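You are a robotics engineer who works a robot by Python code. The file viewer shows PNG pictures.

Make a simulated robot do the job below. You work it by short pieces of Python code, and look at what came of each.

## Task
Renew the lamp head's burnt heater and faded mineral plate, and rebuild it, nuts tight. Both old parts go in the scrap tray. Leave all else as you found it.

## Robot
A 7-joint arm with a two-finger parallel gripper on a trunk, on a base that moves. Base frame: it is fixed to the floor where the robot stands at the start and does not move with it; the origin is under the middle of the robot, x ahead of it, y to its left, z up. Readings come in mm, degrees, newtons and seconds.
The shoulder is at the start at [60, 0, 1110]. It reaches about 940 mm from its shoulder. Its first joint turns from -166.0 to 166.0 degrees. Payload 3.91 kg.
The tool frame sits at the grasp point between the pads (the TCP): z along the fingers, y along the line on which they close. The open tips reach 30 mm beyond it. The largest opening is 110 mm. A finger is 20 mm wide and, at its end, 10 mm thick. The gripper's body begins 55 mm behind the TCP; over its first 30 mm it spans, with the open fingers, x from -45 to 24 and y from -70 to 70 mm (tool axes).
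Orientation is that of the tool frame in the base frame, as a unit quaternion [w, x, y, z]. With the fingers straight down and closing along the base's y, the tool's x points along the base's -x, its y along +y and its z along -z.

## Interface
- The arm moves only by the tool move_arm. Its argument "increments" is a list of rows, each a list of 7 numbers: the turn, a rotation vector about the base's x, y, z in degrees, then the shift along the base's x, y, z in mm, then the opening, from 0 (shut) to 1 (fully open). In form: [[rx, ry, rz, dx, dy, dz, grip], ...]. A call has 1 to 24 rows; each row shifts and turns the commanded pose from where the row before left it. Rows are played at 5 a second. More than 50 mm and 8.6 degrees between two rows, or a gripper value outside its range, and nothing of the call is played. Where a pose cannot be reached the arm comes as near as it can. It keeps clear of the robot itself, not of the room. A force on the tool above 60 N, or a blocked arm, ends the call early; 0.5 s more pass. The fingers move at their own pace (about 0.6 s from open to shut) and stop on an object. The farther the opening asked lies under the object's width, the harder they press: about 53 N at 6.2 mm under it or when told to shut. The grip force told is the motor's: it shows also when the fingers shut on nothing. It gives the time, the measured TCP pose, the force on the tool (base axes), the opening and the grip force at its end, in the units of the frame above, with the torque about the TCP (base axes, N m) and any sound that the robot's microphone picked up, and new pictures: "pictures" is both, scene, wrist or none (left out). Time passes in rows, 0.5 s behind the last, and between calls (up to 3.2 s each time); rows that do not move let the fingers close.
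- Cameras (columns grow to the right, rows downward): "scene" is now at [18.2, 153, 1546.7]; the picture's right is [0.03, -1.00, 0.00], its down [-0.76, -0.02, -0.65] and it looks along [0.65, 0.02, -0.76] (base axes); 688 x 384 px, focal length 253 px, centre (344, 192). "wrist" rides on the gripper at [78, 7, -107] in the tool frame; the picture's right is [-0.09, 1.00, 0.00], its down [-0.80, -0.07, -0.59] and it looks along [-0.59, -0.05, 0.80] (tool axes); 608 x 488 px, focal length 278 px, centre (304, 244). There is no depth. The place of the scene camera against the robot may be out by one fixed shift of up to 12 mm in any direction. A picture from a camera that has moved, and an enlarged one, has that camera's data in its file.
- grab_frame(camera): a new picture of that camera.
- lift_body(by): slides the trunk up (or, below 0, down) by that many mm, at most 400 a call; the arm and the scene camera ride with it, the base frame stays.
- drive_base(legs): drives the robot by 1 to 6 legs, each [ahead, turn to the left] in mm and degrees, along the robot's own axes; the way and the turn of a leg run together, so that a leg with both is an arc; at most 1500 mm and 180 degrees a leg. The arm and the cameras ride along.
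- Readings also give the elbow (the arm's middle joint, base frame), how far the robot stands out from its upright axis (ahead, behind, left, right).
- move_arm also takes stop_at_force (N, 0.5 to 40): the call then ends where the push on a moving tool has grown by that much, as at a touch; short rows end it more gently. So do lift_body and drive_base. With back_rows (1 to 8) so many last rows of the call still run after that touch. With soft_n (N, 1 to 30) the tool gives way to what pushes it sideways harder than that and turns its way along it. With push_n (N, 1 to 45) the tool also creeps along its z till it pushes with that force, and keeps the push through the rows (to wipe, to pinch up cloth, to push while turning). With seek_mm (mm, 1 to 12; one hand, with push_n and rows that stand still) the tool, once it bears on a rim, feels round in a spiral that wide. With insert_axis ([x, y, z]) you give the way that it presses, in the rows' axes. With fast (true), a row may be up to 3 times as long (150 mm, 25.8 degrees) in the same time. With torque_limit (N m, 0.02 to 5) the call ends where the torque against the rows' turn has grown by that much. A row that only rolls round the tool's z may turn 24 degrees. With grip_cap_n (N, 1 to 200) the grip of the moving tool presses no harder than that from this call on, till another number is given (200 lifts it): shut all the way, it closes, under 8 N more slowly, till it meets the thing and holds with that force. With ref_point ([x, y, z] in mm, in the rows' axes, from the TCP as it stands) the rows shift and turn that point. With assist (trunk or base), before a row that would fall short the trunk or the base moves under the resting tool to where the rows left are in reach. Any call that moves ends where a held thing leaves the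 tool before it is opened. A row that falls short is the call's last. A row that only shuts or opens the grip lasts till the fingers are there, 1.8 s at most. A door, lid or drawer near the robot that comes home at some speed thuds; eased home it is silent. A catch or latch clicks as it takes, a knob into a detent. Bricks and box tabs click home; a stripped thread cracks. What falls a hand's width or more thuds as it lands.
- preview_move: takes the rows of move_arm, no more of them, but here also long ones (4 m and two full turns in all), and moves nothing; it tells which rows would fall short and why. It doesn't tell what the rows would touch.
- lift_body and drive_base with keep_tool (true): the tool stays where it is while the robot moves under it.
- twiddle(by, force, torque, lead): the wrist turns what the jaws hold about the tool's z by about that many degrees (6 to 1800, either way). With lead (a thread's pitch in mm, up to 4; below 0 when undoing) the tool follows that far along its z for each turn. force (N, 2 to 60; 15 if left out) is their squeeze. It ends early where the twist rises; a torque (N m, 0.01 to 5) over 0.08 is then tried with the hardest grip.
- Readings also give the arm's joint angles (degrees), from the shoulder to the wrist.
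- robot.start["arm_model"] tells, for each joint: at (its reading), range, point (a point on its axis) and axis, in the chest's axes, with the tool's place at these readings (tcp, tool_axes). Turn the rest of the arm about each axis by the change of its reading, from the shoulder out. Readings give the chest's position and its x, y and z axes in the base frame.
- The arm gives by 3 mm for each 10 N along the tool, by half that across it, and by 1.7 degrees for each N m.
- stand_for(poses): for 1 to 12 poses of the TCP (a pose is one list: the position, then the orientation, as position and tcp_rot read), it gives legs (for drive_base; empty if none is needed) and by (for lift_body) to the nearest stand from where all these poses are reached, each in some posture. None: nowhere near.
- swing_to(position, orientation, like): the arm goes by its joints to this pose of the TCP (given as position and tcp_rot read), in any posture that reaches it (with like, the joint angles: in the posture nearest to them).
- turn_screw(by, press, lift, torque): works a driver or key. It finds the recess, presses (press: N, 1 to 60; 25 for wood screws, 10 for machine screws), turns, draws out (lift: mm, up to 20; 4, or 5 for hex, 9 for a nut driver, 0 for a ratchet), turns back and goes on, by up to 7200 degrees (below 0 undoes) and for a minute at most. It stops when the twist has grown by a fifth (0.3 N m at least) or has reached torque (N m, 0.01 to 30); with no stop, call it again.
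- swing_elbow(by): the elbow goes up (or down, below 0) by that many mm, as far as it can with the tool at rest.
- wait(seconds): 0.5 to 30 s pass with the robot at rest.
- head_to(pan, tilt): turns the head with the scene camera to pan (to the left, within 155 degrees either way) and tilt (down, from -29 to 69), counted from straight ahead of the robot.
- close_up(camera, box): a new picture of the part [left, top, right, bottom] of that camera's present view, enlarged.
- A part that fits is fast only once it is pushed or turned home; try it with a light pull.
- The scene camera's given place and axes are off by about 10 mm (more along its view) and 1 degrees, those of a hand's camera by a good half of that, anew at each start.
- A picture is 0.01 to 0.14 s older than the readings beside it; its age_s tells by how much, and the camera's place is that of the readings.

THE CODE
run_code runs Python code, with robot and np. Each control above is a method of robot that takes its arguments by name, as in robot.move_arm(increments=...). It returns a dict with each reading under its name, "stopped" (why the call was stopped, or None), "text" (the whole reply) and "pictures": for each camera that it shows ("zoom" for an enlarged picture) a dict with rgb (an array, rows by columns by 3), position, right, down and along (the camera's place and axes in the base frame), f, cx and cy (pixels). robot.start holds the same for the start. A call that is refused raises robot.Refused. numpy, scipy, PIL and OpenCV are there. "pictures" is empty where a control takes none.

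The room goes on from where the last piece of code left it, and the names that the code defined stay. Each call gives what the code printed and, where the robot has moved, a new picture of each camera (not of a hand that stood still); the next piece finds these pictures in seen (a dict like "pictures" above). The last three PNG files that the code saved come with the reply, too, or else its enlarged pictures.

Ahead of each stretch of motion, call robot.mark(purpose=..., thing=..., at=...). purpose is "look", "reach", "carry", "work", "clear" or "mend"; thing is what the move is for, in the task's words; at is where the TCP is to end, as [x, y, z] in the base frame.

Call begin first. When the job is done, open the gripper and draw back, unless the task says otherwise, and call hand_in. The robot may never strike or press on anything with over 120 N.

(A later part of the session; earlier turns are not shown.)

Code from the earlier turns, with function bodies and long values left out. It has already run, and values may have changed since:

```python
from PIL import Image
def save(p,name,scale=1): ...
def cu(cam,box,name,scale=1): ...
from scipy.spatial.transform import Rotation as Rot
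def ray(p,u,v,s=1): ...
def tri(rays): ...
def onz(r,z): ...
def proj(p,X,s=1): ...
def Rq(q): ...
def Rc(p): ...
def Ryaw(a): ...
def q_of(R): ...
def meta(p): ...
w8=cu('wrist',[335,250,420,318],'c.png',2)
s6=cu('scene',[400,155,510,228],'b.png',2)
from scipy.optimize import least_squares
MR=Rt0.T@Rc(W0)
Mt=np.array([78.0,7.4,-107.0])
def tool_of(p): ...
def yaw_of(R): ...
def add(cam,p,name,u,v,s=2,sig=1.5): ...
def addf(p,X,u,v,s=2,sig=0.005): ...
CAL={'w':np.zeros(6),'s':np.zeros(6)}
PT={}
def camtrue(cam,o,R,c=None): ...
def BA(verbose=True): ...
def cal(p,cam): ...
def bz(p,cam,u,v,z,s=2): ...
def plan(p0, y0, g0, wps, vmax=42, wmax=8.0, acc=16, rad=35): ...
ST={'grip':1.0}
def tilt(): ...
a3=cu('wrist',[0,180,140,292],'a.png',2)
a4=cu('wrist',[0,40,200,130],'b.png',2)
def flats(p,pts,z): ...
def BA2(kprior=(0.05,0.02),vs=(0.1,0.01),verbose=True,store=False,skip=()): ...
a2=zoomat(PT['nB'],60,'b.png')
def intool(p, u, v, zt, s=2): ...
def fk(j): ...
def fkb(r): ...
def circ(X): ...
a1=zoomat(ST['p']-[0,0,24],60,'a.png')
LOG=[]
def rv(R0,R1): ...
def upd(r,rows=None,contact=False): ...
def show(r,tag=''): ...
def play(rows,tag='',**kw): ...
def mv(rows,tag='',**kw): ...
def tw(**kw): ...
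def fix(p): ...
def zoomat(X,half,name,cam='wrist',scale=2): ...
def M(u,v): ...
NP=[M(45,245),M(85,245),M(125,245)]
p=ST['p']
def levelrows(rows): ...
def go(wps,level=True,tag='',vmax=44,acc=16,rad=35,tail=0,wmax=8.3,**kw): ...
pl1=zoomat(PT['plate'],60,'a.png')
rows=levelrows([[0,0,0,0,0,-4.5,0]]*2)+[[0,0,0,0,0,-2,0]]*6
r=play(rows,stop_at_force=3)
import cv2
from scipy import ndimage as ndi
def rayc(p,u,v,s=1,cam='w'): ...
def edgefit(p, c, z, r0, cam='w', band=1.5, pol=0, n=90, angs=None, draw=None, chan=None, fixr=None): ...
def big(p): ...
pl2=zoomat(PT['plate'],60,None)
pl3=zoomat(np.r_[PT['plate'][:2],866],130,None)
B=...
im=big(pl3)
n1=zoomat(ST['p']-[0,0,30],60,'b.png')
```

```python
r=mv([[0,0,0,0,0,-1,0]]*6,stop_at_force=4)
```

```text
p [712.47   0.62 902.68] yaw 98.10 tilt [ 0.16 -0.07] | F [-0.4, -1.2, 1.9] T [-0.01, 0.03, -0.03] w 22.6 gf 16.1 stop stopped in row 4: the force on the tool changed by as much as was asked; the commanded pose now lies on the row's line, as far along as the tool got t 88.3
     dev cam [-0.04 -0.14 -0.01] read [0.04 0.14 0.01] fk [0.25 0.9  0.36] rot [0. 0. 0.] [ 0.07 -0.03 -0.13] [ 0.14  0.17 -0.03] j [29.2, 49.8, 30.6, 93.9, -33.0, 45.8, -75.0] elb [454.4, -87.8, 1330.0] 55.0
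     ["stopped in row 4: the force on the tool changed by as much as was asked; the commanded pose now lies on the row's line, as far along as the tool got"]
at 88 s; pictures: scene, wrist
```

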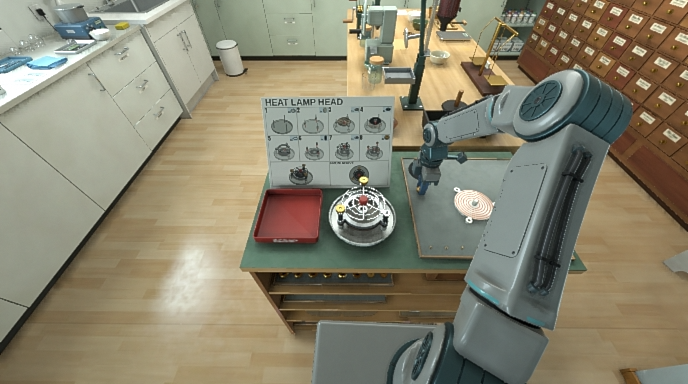

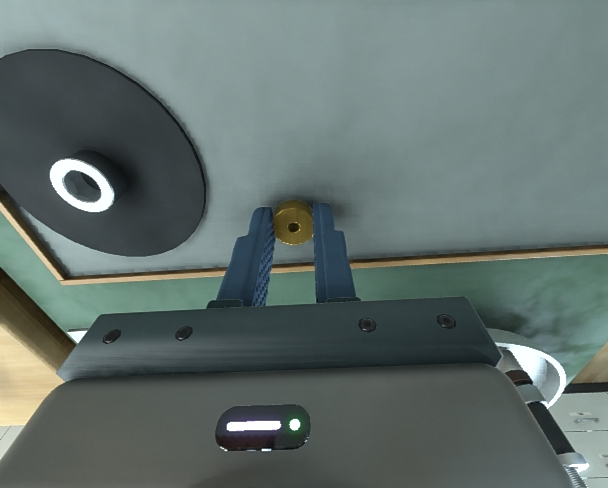

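```python
def concentric(p,pts,c,cam='w',s=2,z0=950):
    f=lambda x:[np.linalg.norm(bz(p,cam,u,v,x[0],s)[:2]-c[:2])-x[1] for u,v in pts]
    so=least_squares(f,[z0,9]);return so.x,np.round(so.fun,2)
cB=bz(a2,'w',611,465,971)
print('eyelet top',concentric(a2,[(222,365),(245,318),(300,258),(370,203),(440,171)],cB))
print('eyelet bottom',concentric(a2,[(143,372),(165,305),(225,235),(310,175),(400,143),(450,138)],cB))
print('nut bottom',concentric(a2,[(190,486),(238,357),(354,224),(515,138),(659,128),(215,591)],cB))
# lug
cL=bz(a3,'w',587,209,872)
print('lug top',concentric(a3,[(503,180),(520,148),(560,139),(620,163),(660,205),(671,240),(520,222)],cL,z0=870))
print('lug bottom',concentric(a3,[(560,120),(600,117),(650,135),(690,172),(706,212)],cL,z0=870))
cP=bz(a4,'w',47,669,873)
for h in (6,8,10,12): print(h,proj(cal(a4,'w'),cP-[0,0,h],2),proj(cal(a4,'w'),cP-[0,0,h]+[0,3,0],2))
print([np.linalg.norm(bz(a4,'w',u,v,868)-bz(a4,'w',u2,v2,868)) for u,v,u2,v2 in ((895,547,898,590),)])
im=big(a4)[560:760,0:420];Image.fromarray(im).resize((1260,600),Image.LANCZOS).save('a.png')
```

```text
eyelet top (array([957.07,  10.37]), array([-0.11,  0.1 , -0.04,  0.05, -0.  ]))
eyelet bottom (array([950.28,   9.61]), array([ 0.05,  0.25, -0.08, -0.22, -0.11,  0.12]))
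nut bottom (array([961.35,  12.92]), array([ 0.11, -0.06,  0.  , -0.08, -0.1 ,  0.13]))
lug top (array([871.9 ,  10.01]), array([-0.12, -0.2 ,  0.23,  0.14, -0.14, -0.08,  0.17]))
lug bottom (array([864.92,  10.04]), array([ 0.03, -0.07,  0.1 , -0.06, -0.  ]))
6 [ 79.85 660.54] [ 99.34 661.46]
8 [ 90.53 657.79] [109.91 658.7 ]
10 [101.09 655.08] [120.35 655.98]
12 [111.53 652.39] [130.66 653.29]
[np.float64(6.043082198586756)]
at 88 s; pictures: a.png
```

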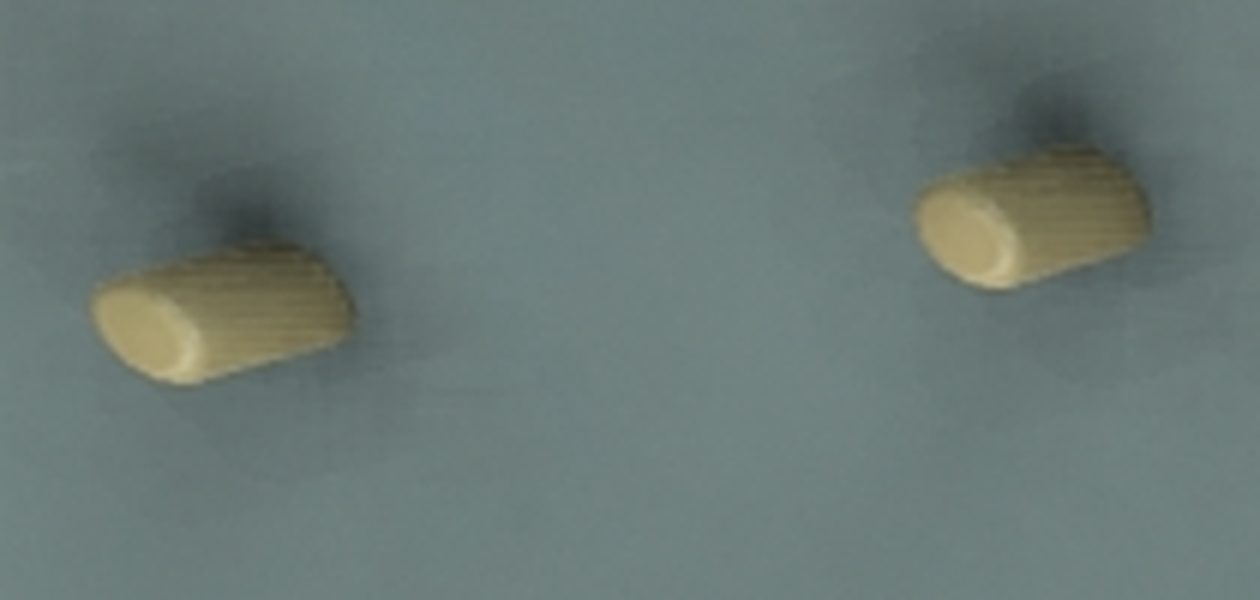

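```python
NUTS={'A':dict(p=ST['p'].copy(),yaw=ST['yaw'],off=intool(n1,608,562,24))}
print(NUTS)
robot.mark(purpose='clear',thing='nut (near right)',at=[712.5,0.6,925])
p=ST['p'].copy();y=ST['yaw']
r=mv([[0,0,0,0,0,0.2,38],[0,0,0,0,0,0,38]])
robot.mark(purpose='reach',thing='nut (far)',at=[637.3,192.4,994])
r=go([([p[0],p[1],975],y,38),([675,95,1045],75,38),([637.3,192.4,1045],50,38),([637.3,192.4,1022],50,38)],rad=40)
a1=zoomat(PT['nC'],60,'a.png')
a2=zoomat(PT['nB'],60,'b.png')
s7=zoomat(np.r_[NP[0],875],30,'c.png',cam='scene')
```

```text
{'A': {'p': array([712.47,   0.62, 902.68]), 'yaw': 98.10312784106478, 'off': array([-1.26,  0.05, 24.  ])}}
 p [712.62   0.45 902.73] yaw 98.08 tilt [ 0.18 -0.06] | F [-0.4, -0.3, -0.2] T [0.03, 0.04, -0.03] w 37.5 gf 0.0 stop None t 89.0
     dev cam [ 0.03 -0.49 -0.19] read [ 0.13 -0.12 -0.18] fk [ 0.86 -0.54  0.52] rot [-0.07 -0.03  0.05] [ 0.   -0.08 -0.08] [-0.    0.06 -0.08] j [29.2, 49.8, 30.5, 93.8, -33.0, 45.8, -75.0] elb [454.4, -87.8, 1330.0] 55.0
 p [ 637.28  192.97 1022.37] yaw 50.06 tilt [0.02 0.02] | F [-0.6, 0.3, 0.1] T [0.02, 0.0, -0.02] w 37.5 gf 0.0 stop None t 91.6
     dev cam [0.69 2.16 1.22] read [-0.6  1.5  1.1] fk [-0.05  0.13  1.27] rot [-0.05 -0.08  0.17] [-0.    0.    0.16] [-0.08 -0.06  0.08] j [6.2, 31.4, 26.4, 100.9, -17.3, 51.7, -15.4] elb [383.8, 34.3, 1415.1] 55.0
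at 92 s; pictures: scene, wrist, a.png, b.png, c.png
```

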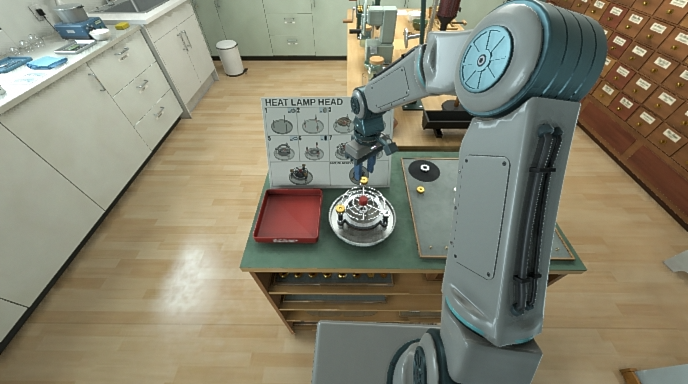

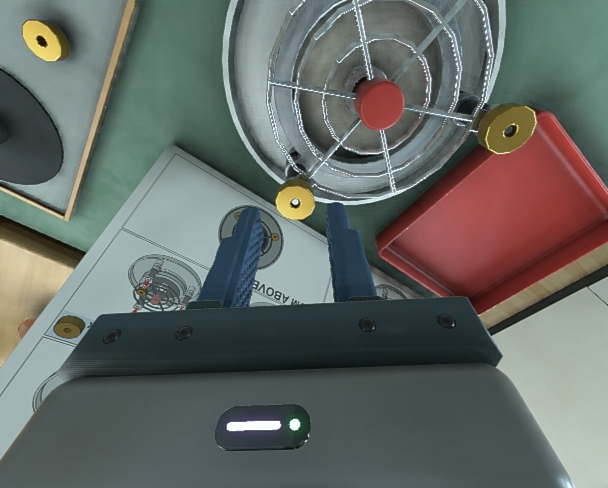

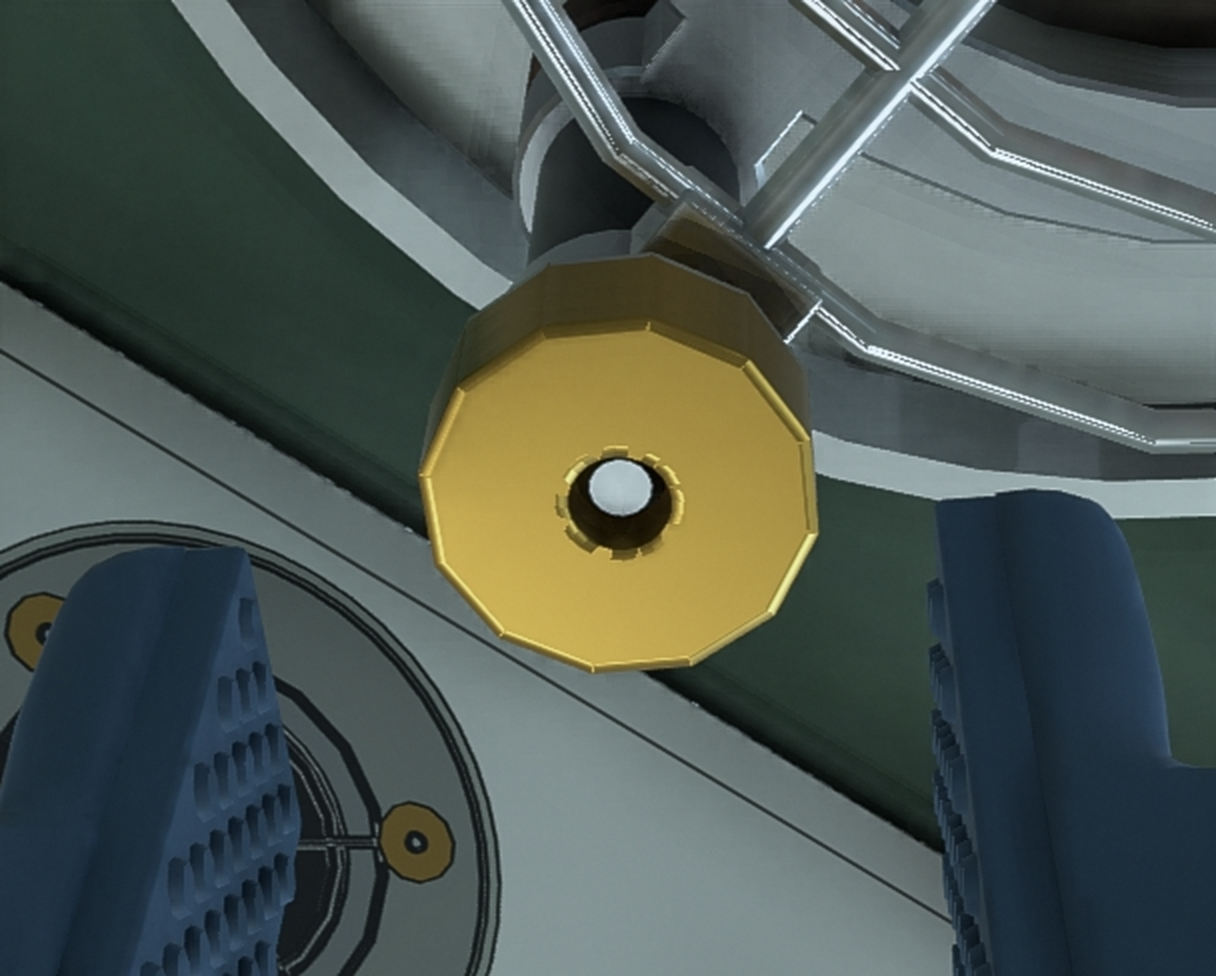

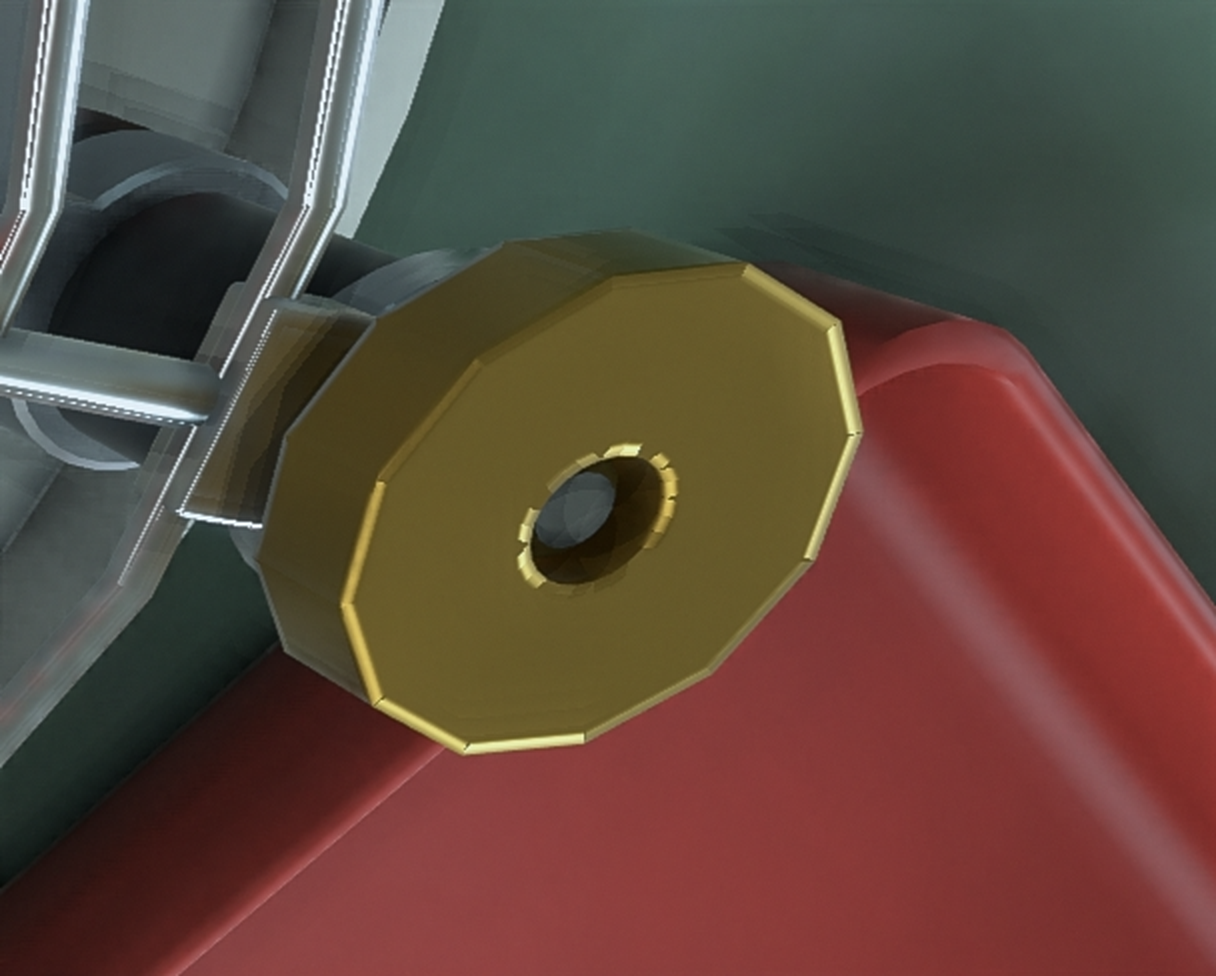

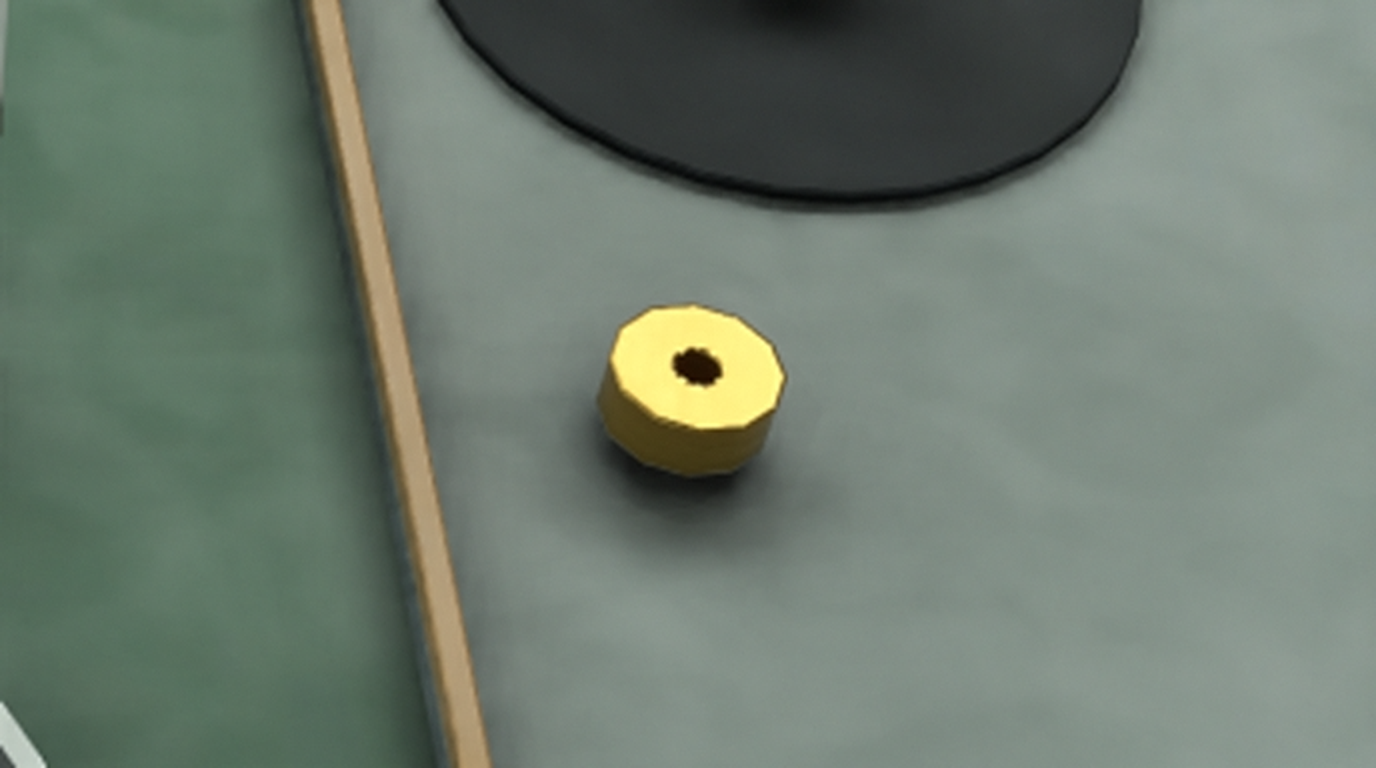

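```python
add('w',a1,'nC',620,503);add('w',a2,'nB',599,520)
cs=[(541,329),(651,320),(748,359),(810,438),(818,534),(777,617),(693,666),(593,673),(497,636),(432,562),(418,472),(456,384)]
for z in (970,971,972): c,a=flats(a1,cs,z-0.4)
print(bz(a1,'w',620,503,971),bz(a2,'w',599,520,971),PT['nB'],PT['nC'])
aB=flats(a2,[(611,274),(749,262),(841,322),(862,433),(812,560),(713,670),(585,743),(465,755),(372,704),(341,605),(376,481),(478,357)],970.6)[1]
v=BA2((1e-5,1e-5),(0.6,0.1),True,store=False)
```

```text
centre [638.15 194.22] r 13.049181020270586 corner angle 6.158371946830685
centre [637.74 193.86] r 12.968326068371185 corner angle 6.1583719468307505
centre [637.33 193.5 ] r 12.887471116471799 corner angle 6.158371946830878
[637.52 193.67 971.  ] [520.8  244.79 971.  ] [519.8  243.43 971.02] [637.32 192.39 971.01]
centre [520.76 244.97] r 12.938932711913266 corner angle 6.390095613742216
cost 20.9 rms 0.51 lens [-0.0, -0.0, 0.0, 0.0] [0.0, 0.0, 0.0, 0.0]
 w [ 5.04 -5.14 -6.55 -0.19  0.25 -0.67] [0.39 0.5  0.92 0.14 0.1  0.11]
 s [-0.61 10.2  20.74  0.79 -0.69 -0.32]
 bad [('hC', 'w', 1.3), ('hpin', 's', 1.0), ('peg1', 'w', 0.9), ('peg2', 'w', 0.9), ('hB', 'w', 0.9)]
  view s [  18.2  153.  1546.7] [ 0.1  -0.11  0.04  0.   -0.   -0.01]
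  view w [ 339.  -215.8 1232.1] [ 0.39 -0.04  0.08 -0.02  0.03  0.05]
  view w [ 462.5 -166.6 1232.3] [-0.47 -0.41 -0.23 -0.   -0.02 -0.03]
  view s [  99.7  160.1 1546.6] [-0.1   0.1  -0.1   0.   -0.01  0.02]
  view w [ 456.1  115.3 1152.1] [-0.17  0.77 -0.29  0.04  0.01 -0.03]
  view w [ 457.4  134.5 1101.8] [ 0.46  0.27  0.17  0.02 -0.03 -0.  ]
  view w [ 581.49  137.95 1129.37] [-0.2  -0.58  0.33 -0.03  0.01  0.04]
  {'cardBR': [722.61, 103.97, 859.38], 'hA': [611.69, -144.21, 871.54], 'hB': [692.89, -243.52, 871.5], 'hC': [738.25, -123.73, 871.45], 'hpin': [680.73, -170.55, 891.09], 'nA': [534.27, 116.87, 971.1], 'nB': [519.87, 244.43, 971.01], 'nC': [637.28, 193.07, 971.04], 'peg0': [497.81, -21.99, 873.05], 'peg8': [549.78, -377.76, 873.06], 'plate': [822.72, -17.6, 880.4]} 359.5419979732259
at 92 s; pictures: none, as the robot has not moved
```

```python
v=BA2((1e-5,1e-5),(0.6,0.1),False,store=True)
CAL['w'][:3]+=MR.T@np.array([0.5,0,0])
c=bz(a1,'w',620,503,971);print(c)
r=go([([c[0],c[1],994.5],51.2,35)],vmax=16,acc=8)
a1=zoomat(PT['nC'],60,'a.png')
robot.mark(purpose='work',thing='nut (far)',at=[637.2,193.1,1003])
r=tw(by=-1800,force=15,torque=0.3,lead=-1.1)
a2=zoomat(ST['p']-[0,0,24],60,'b.png')
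```

```text
cost 20.9 rms 0.51 lens [-0.0, -0.0, 0.0, 0.0] [0.0, 0.0, 0.0, 0.0]
 w [ 5.04 -5.14 -6.55 -0.19  0.25 -0.67] [0.39 0.5  0.92 0.14 0.1  0.11]
 s [-0.61 10.2  20.74  0.79 -0.69 -0.32]
 bad [('hC', 'w', 1.3), ('hpin', 's', 1.0), ('peg1', 'w', 0.9), ('peg2', 'w', 0.9), ('hB', 'w', 0.9)]
  {'cardBR': [722.61, 103.97, 859.38], 'hA': [611.69, -144.21, 871.54], 'hB': [692.89, -243.52, 871.5], 'hC': [738.25, -123.73, 871.45], 'hpin': [680.73, -170.55, 891.09], 'nA': [534.27, 116.87, 971.1], 'nB': [519.87, 244.43, 971.01], 'nC': [637.28, 193.07, 971.04], 'peg0': [497.81, -21.99, 873.05], 'peg8': [549.78, -377.76, 873.06], 'plate': [822.72, -17.6, 880.4]} 359.5419979732259
[637.09 193.24 971.  ]
 p [636.91 193.04 994.52] yaw 51.23 tilt [0.   0.01] | F [-0.3, -0.1, 0.9] T [0.0, 0.01, 0.01] w 37.6 gf 0.0 stop None t 93.4
     dev cam [0.02 0.03 0.09] read [-1.39 -1.24 -0.3 ] fk [ 0.16 -0.51  1.33] rot [-0.08 -0.07  0.06] [0.1  0.05 0.09] [-0.05 -0.04  0.07] j [5.5, 33.8, 25.5, 102.1, -18.8, 48.3, -15.4] elb [397.4, 35.6, 1407.3] 55.0
 p [636.01 193.2  997.18] yaw 222.01 tilt [ 0.7  -0.32] | F [-0.09, 0.11, 0.09] T [0.04, 0.03, -0.02] w 38.6 gf 0.2 stop None t 166.9
     dev cam [-0.39 -0.41 -0.03] read [0.39 0.41 0.03] fk [ 1.42 -0.76  0.72] rot [0. 0. 0.] [-0.12  0.03  0.11] [-0.12  0.04 -0.04] j [23.8, 43.5, 53.6, 101.6, -41.6, 57.7, -168.4] elb [434.9, -37.6, 1369.1] 55.0
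     ['fingers rolled: -1070.0', 'strokes: 7']
at 167 s; pictures: scene, wrist, a.png, b.png
```

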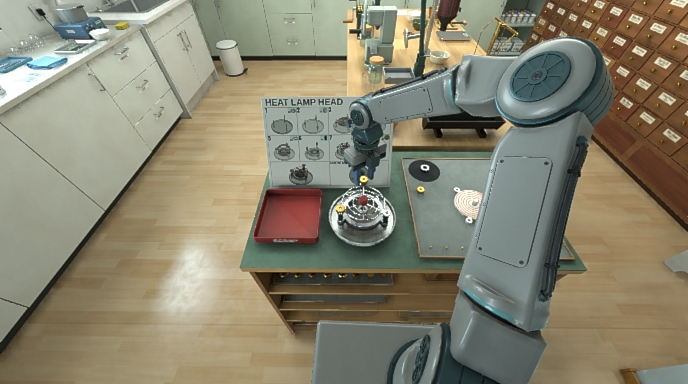

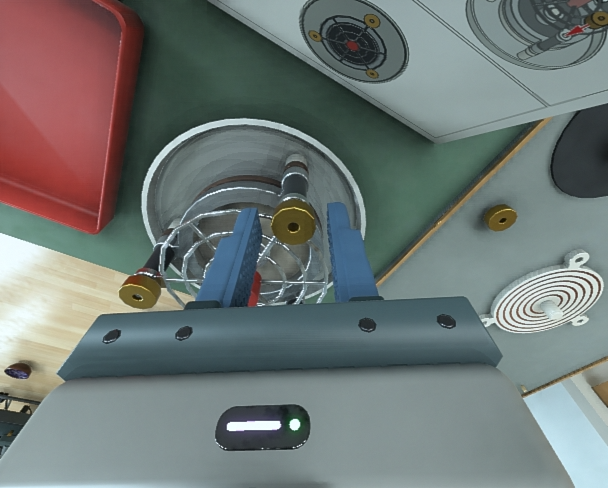

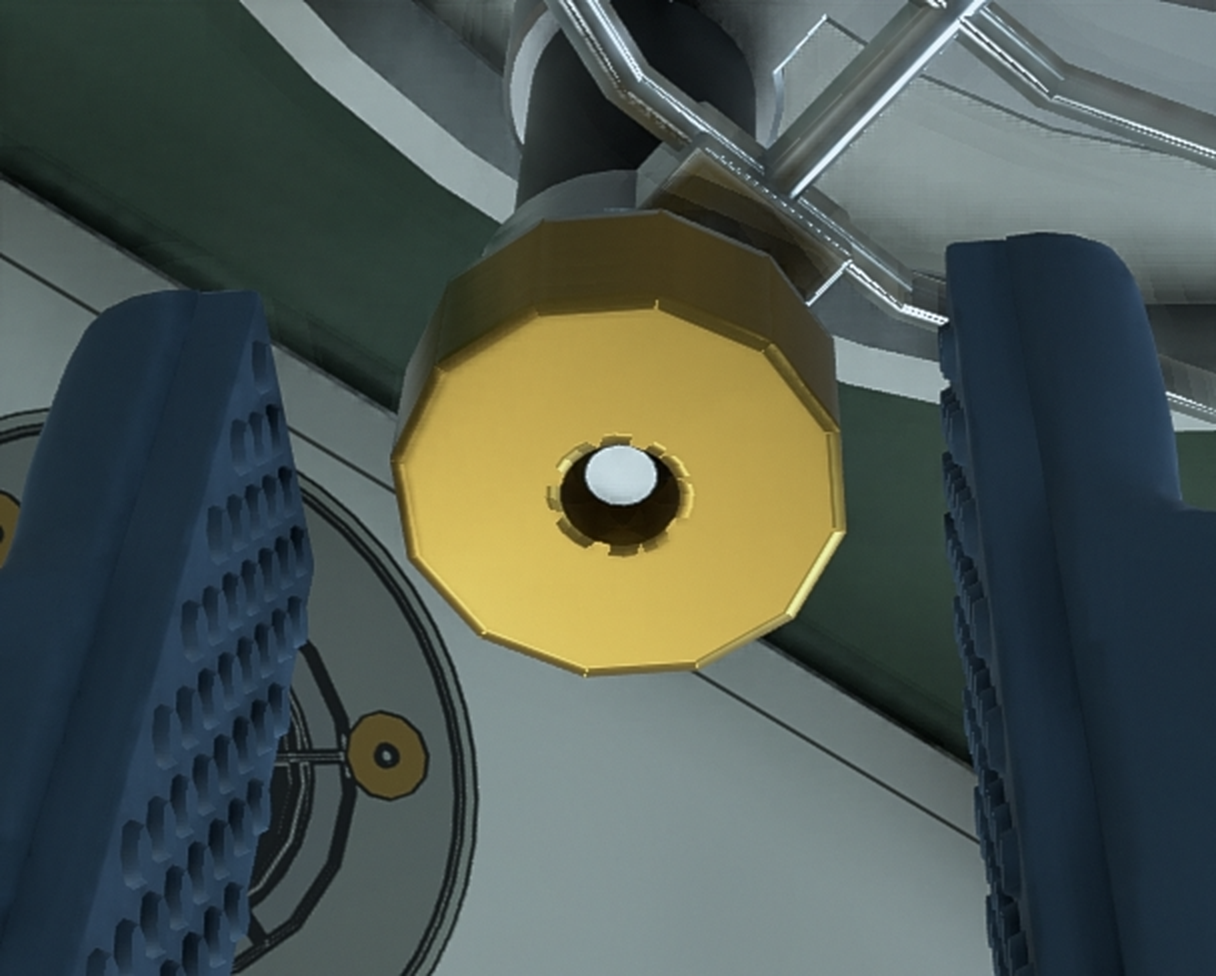

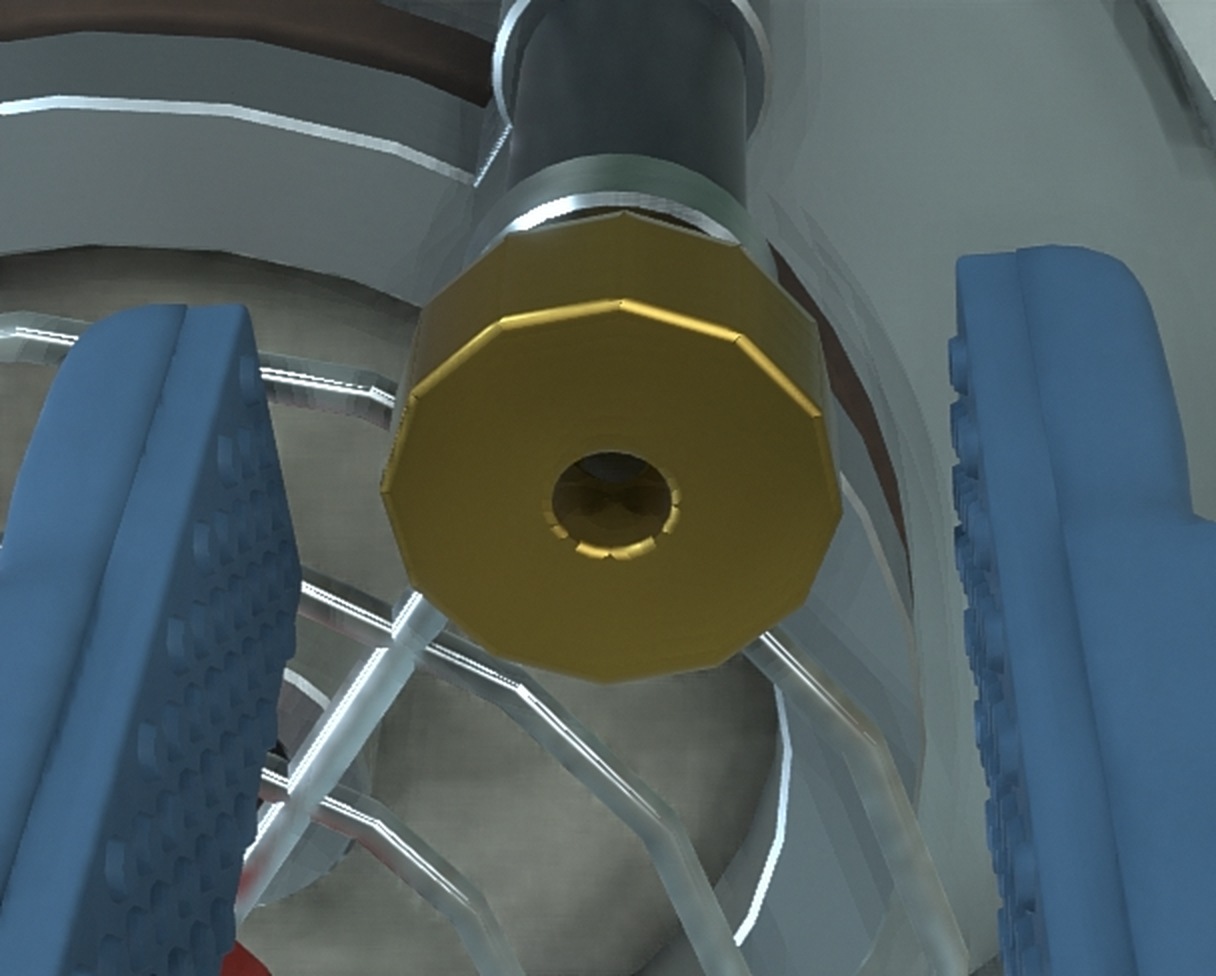

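```python
print(intool(a1,620,495,23.5),intool(a2,612,500,23.5))
for p_,cs in ((a1,[(536,307),(657,298),(770,342),(838,432),(846,533),(793,620),(699,672),(585,677),(481,637),(409,560),(391,462),(435,368)]),(a2,[(622,298),(742,335),(823,415),(843,513),(807,602),(720,665),(608,684),(497,659),(411,587),(380,490),(410,394),(498,319)])):
    for z in (23,24): print(z,circ([intool(p_,u,v,z+0.4) for u,v in cs]))
c1=zoomat(PT['nB'],45,'a.png');c2=zoomat(PT['hpin'],70,'b.png');c3=zoomat(PT['cardBR'],70,None)
print(proj(cal(c1,'w'),PT['nB'],2),[proj(cal(c2,'w'),PT[k],2) for k in ('hA','hB','hC','hpin')])
r=tw(by=-720,force=15,torque=0.3,lead=-1.1)
a2=zoomat(ST['p']-[0,0,24],60,'c.png')
```

```text
[-0.79  0.38 23.5 ] [-0.17  0.05 23.5 ]
23 (array([-0.86,  0.43]), np.float64(12.975581399683195))
24 (array([-1.52,  0.33]), np.float64(13.073426231503111))
23 (array([-0.18,  0.05]), np.float64(12.98939393771598))
24 (array([-0.83, -0.05]), np.float64(13.0873429255979))
[607.49 487.8 ] [array([154.2 , 545.36]), array([989.25, 528.02]), array([981.51,  -6.98]), array([786.72, 488.44])]
 p [ 636.24  193.34 1004.07] yaw 221.92 tilt [ 0.72 -0.34] | F [1.1, -0.4, 0.0] T [-0.03, 0.04, 0.01] w 22.7 gf 9.7 stop it has come off its thread and is still held t 183.1
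     dev cam [ 0.48 -0.18  0.17] read [-0.48  0.18 -0.17] fk [ 0.98 -0.15  0.09] rot [0. 0. 0.] [-0.08 -0.03 -0.  ] [-0.12 -0.03 -0.08] j [24.9, 43.9, 55.7, 101.3, -42.5, 59.2, -167.6] elb [434.8, -41.6, 1367.4] 55.0
     ['fingers rolled: -180.0', 'strokes: 2']
at 183 s; pictures: scene, wrist, a.png, b.png, c.png
```

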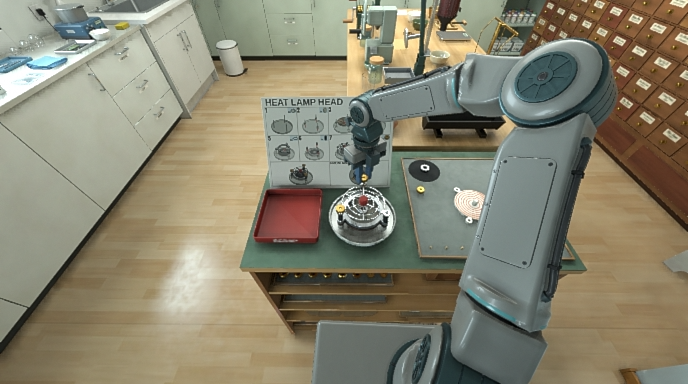

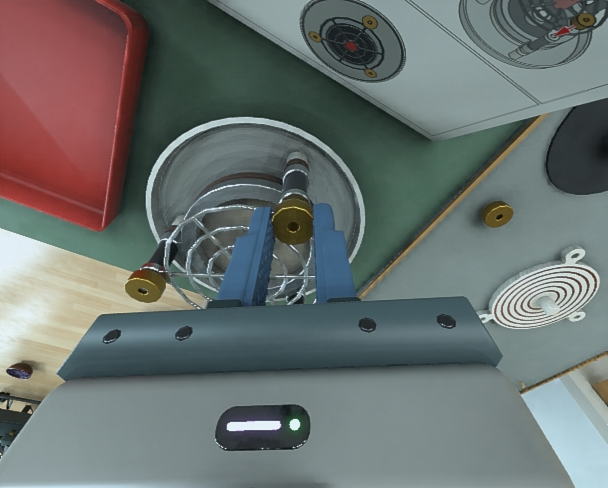

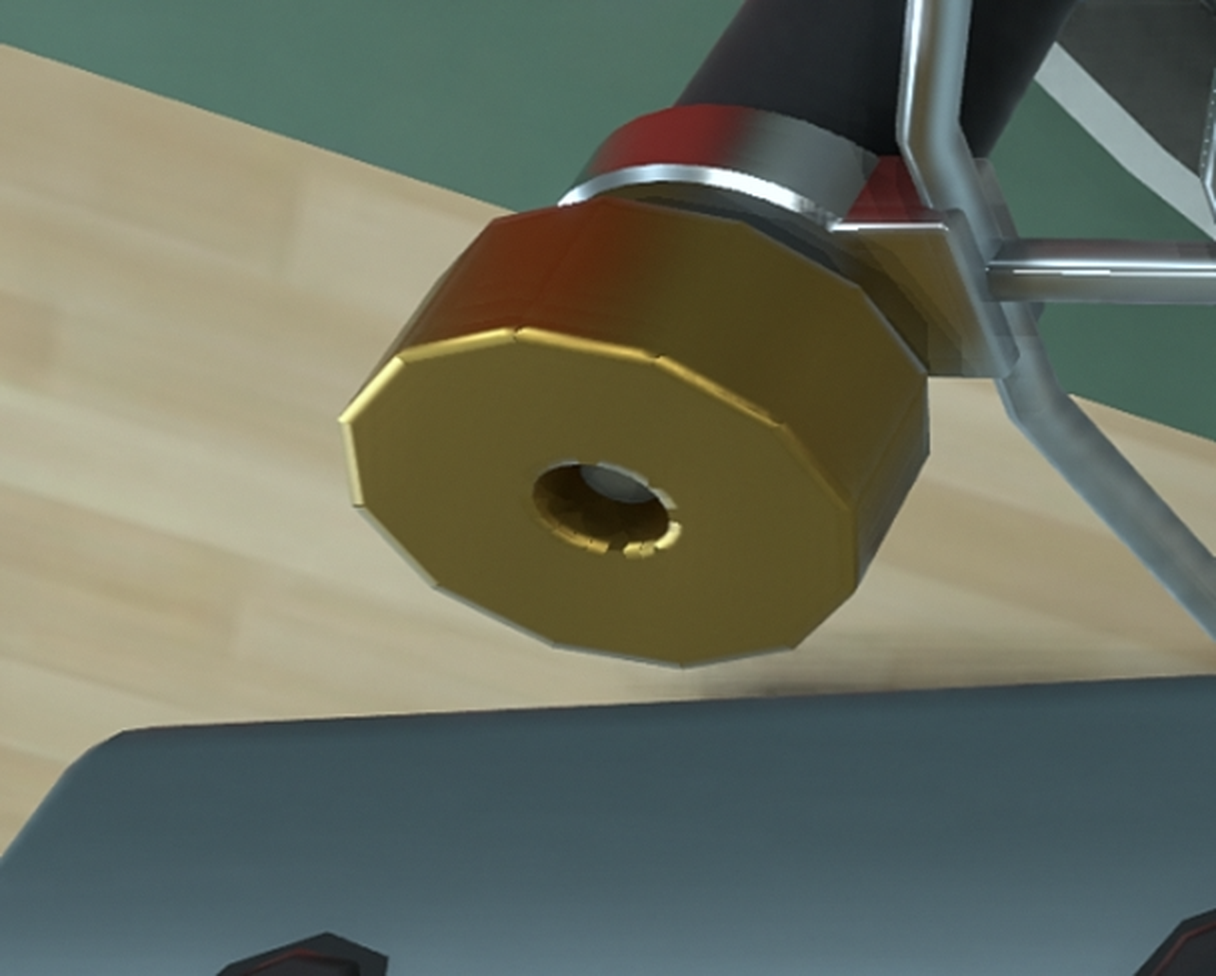

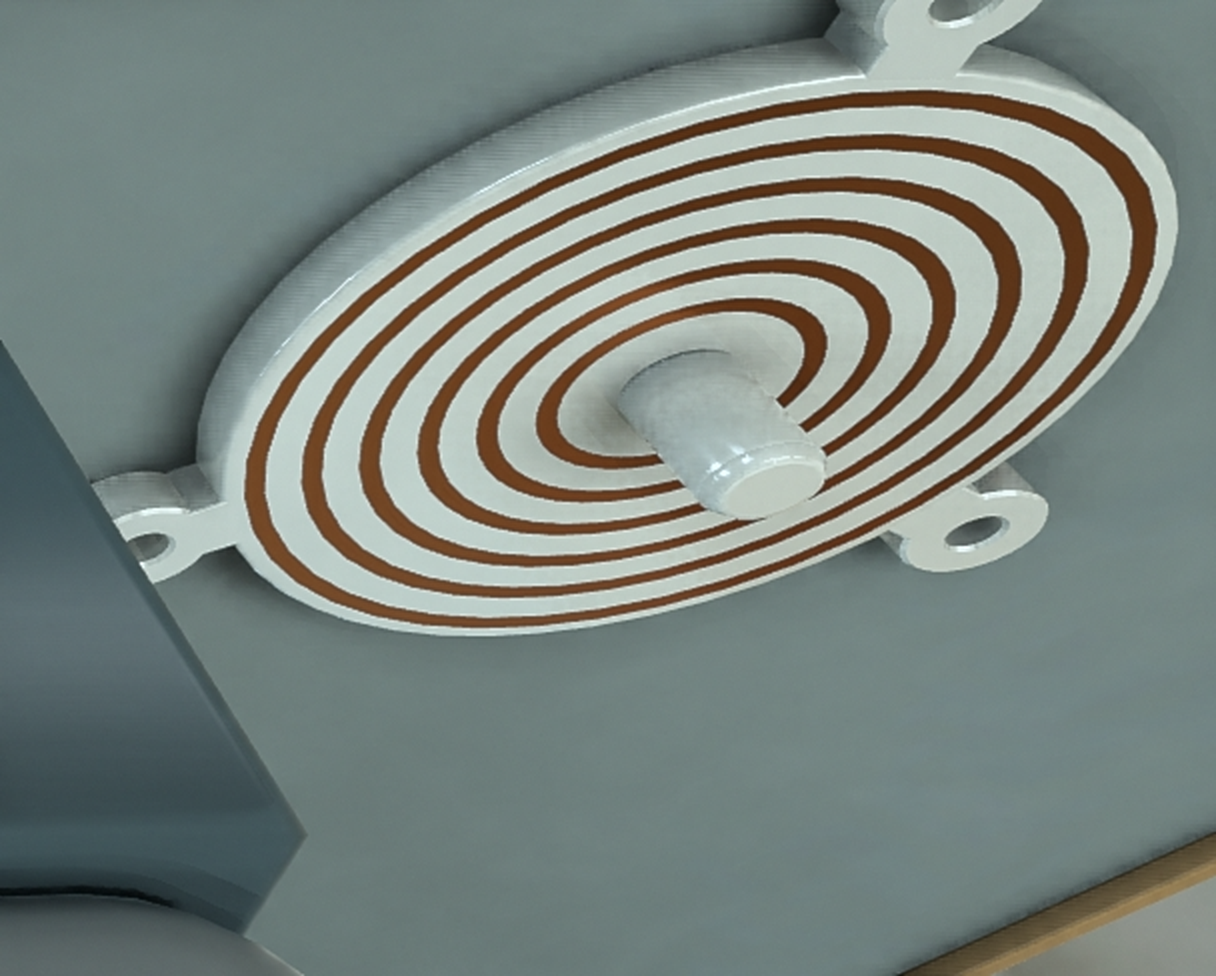

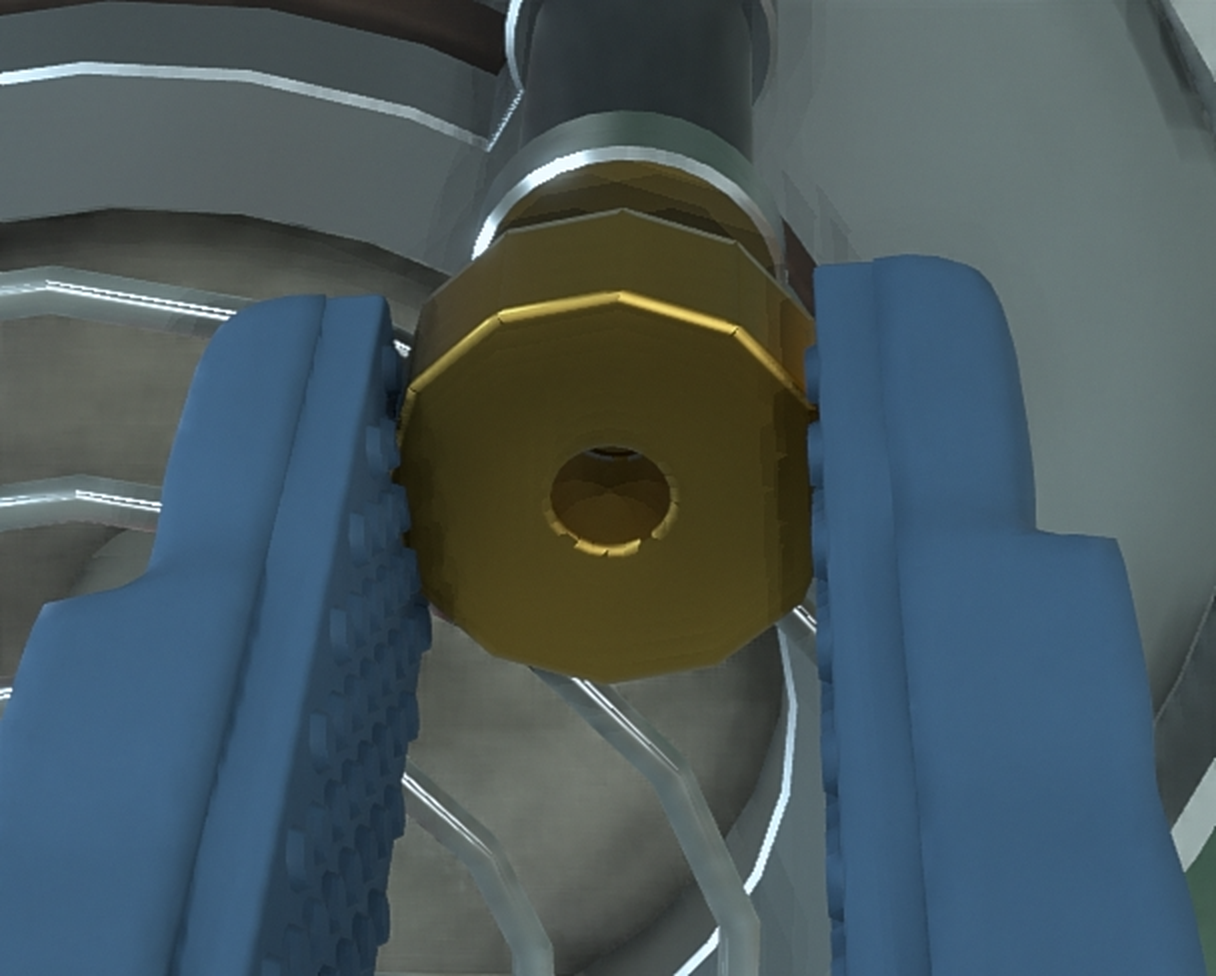

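```python
add('w',c1,'nB',603,509,sig=3);add('w',c2,'hB',977,532,sig=2);add('w',c2,'hpin',773,488,sig=2);add('w',c2,'hA',146,546,sig=4)
offC=intool(a2,611,496,23.3);print(offC)
p=ST['p'].copy();ST['grip']=0
robot.mark(purpose='carry',thing='nut (far)',at=[*NP[1],902])
r=go([([p[0],p[1],1040],ST['yaw']-2,0),([690,20,1015],140,0),([*NP[1],945],98,0),([*NP[1],907],98,0)],grip_cap_n=20,rad=22)
r=mv([[0,0,0,0,0,-2,0]]*5,stop_at_force=3)
```

```text
[ 0.23  0.04 23.3 ]
 p [718.72 -39.03 906.63] yaw 98.04 tilt [-0.1  -0.07] | F [-0.8, -0.5, -0.3] T [0.02, -0.01, 0.03] w 22.6 gf 16.3 stop None t 187.9
     dev cam [ 0.17 -0.27 -0.75] read [-0.13 -1.36 -0.3 ] fk [ 0.67 -1.3  -0.01] rot [0.18 0.11 0.12] [0.15 0.17 0.11] [ 0.22  0.09 -0.  ] j [28.3, 48.5, 23.2, 91.8, -24.4, 44.9, -85.6] elb [451.3, -83.2, 1339.7] 55.0
 p [718.65 -38.61 901.8 ] yaw 98.15 tilt [-0.11 -0.27] | F [0.2, -0.2, 0.8] T [0.01, 0.02, 0.0] w 22.6 gf 16.0 stop stopped in row 5: the force on the tool changed by as much as was asked; the commanded pose now lies on the row's line, as far along as the tool got t 189.3
     dev cam [-0.15  0.93 -0.15] read [ 0.15 -0.93  0.15] fk [-0.1  -0.92 -0.39] rot [0. 0. 0.] [ 0.14  0.14 -0.11] [ 0.19  0.1  -0.12] j [28.1, 49.0, 23.0, 91.8, -24.6, 44.6, -85.5] elb [451.7, -83.4, 1329.9] 55.0
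     ["stopped in row 5: the force on the tool changed by as much as was asked; the commanded pose now lies on the row's line, as far along as the tool got"]
at 189 s; pictures: scene, wrist
```

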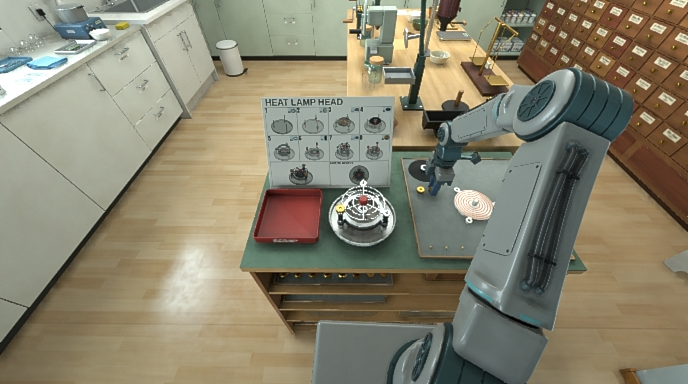

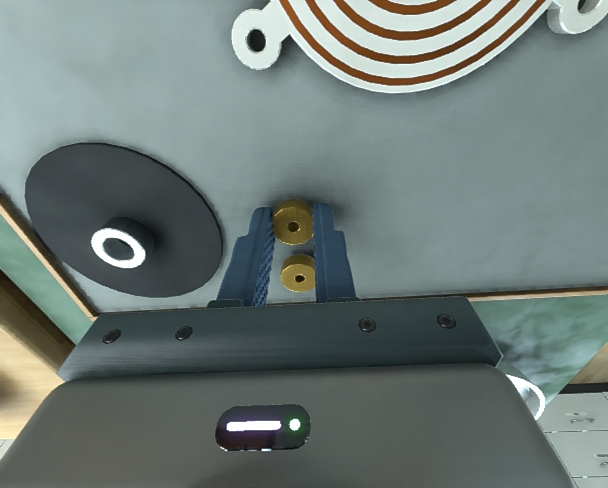

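```python
NUTS['C']=dict(p=ST['p'].copy(),yaw=ST['yaw'],off=offC)
c1=zoomat(PT['hC'],50,'a.png');c2=zoomat(PT['plate'],50,None)
print(proj(cal(c1,'w'),PT['hC'],2))
for z in (880,882): print(edgefit(c2,bz(c2,'w',608,488,z),z,14.3,pol=-1,band=3))
def addc(p,name,X,cam='w',sig=1.2):
    u,v=proj(cal(p,cam),X,2);add(cam,p,name,u,v,sig=sig)
addc(c2,'plate',edgefit(c2,bz(c2,'w',608,488,881),881,14.3,pol=-1,band=3)[0])
addc(pl2,'plate',edgefit(pl2,[821,-17.2],881,14.3,pol=-1,band=3)[0])
robot.mark(purpose='clear',thing='nut (far)',at=[718.6,-38.6,925])
p=ST['p'].copy();y=ST['yaw']
r=mv([[0,0,0,0,0,0.2,38],[0,0,0,0,0,0,38]])
robot.mark(purpose='reach',thing='nut (near left)',at=[520.1,244.4,994])
r=go([([p[0],p[1],965],y,38),([640,70,1045],80,38),([520.1,244.4,1045],51.4,38),([520.1,244.4,1020],51.4,38)],rad=40)
a1=zoomat(PT['nB'],60,'b.png')
```

```text
[608.23 463.37]
(array([821.91, -16.66, 880.  ]), np.float64(14.381735956272042), 85, 90)
(array([820.33, -18.33, 882.  ]), np.float64(14.16117806330904), 85, 90)
 p [718.69 -38.59 901.83] yaw 98.15 tilt [-0.11 -0.27] | F [0.7, 0.6, 0.1] T [0.0, 0.03, -0.01] w 37.7 gf 0.1 stop None t 190.1
     dev cam [ 0.04  1.26 -0.09] read [ 0.35 -0.69  0.3 ] fk [-0.   -0.68 -0.13] rot [-0.11 -0.07  0.07] [ 0.03  0.06 -0.03] [ 0.08  0.02 -0.04] j [28.1, 49.0, 23.0, 91.8, -24.6, 44.6, -85.5] elb [451.7, -83.4, 1329.9] 55.0
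 p [ 520.55  243.92 1019.83] yaw 51.40 tilt [ 0.17 -0.02] | F [-0.7, 1.1, 0.0] T [0.0, 0.0, 0.01] w 37.7 gf 0.1 stop None t 193.1
     dev cam [ 0.93 -1.3   0.25] read [ 1.7 -0.9 -0.9] fk [ 0.76 -1.41  0.46] rot [-0.41  0.04  0.03] [-0.36 -0.05  0.04] [-0.44  0.13 -0.05] j [-5.8, 21.0, 23.4, 117.4, -12.2, 44.2, -7.7] elb [320.1, 62.4, 1451.1] 55.0
at 193 s; pictures: scene, wrist, a.png, b.png
```

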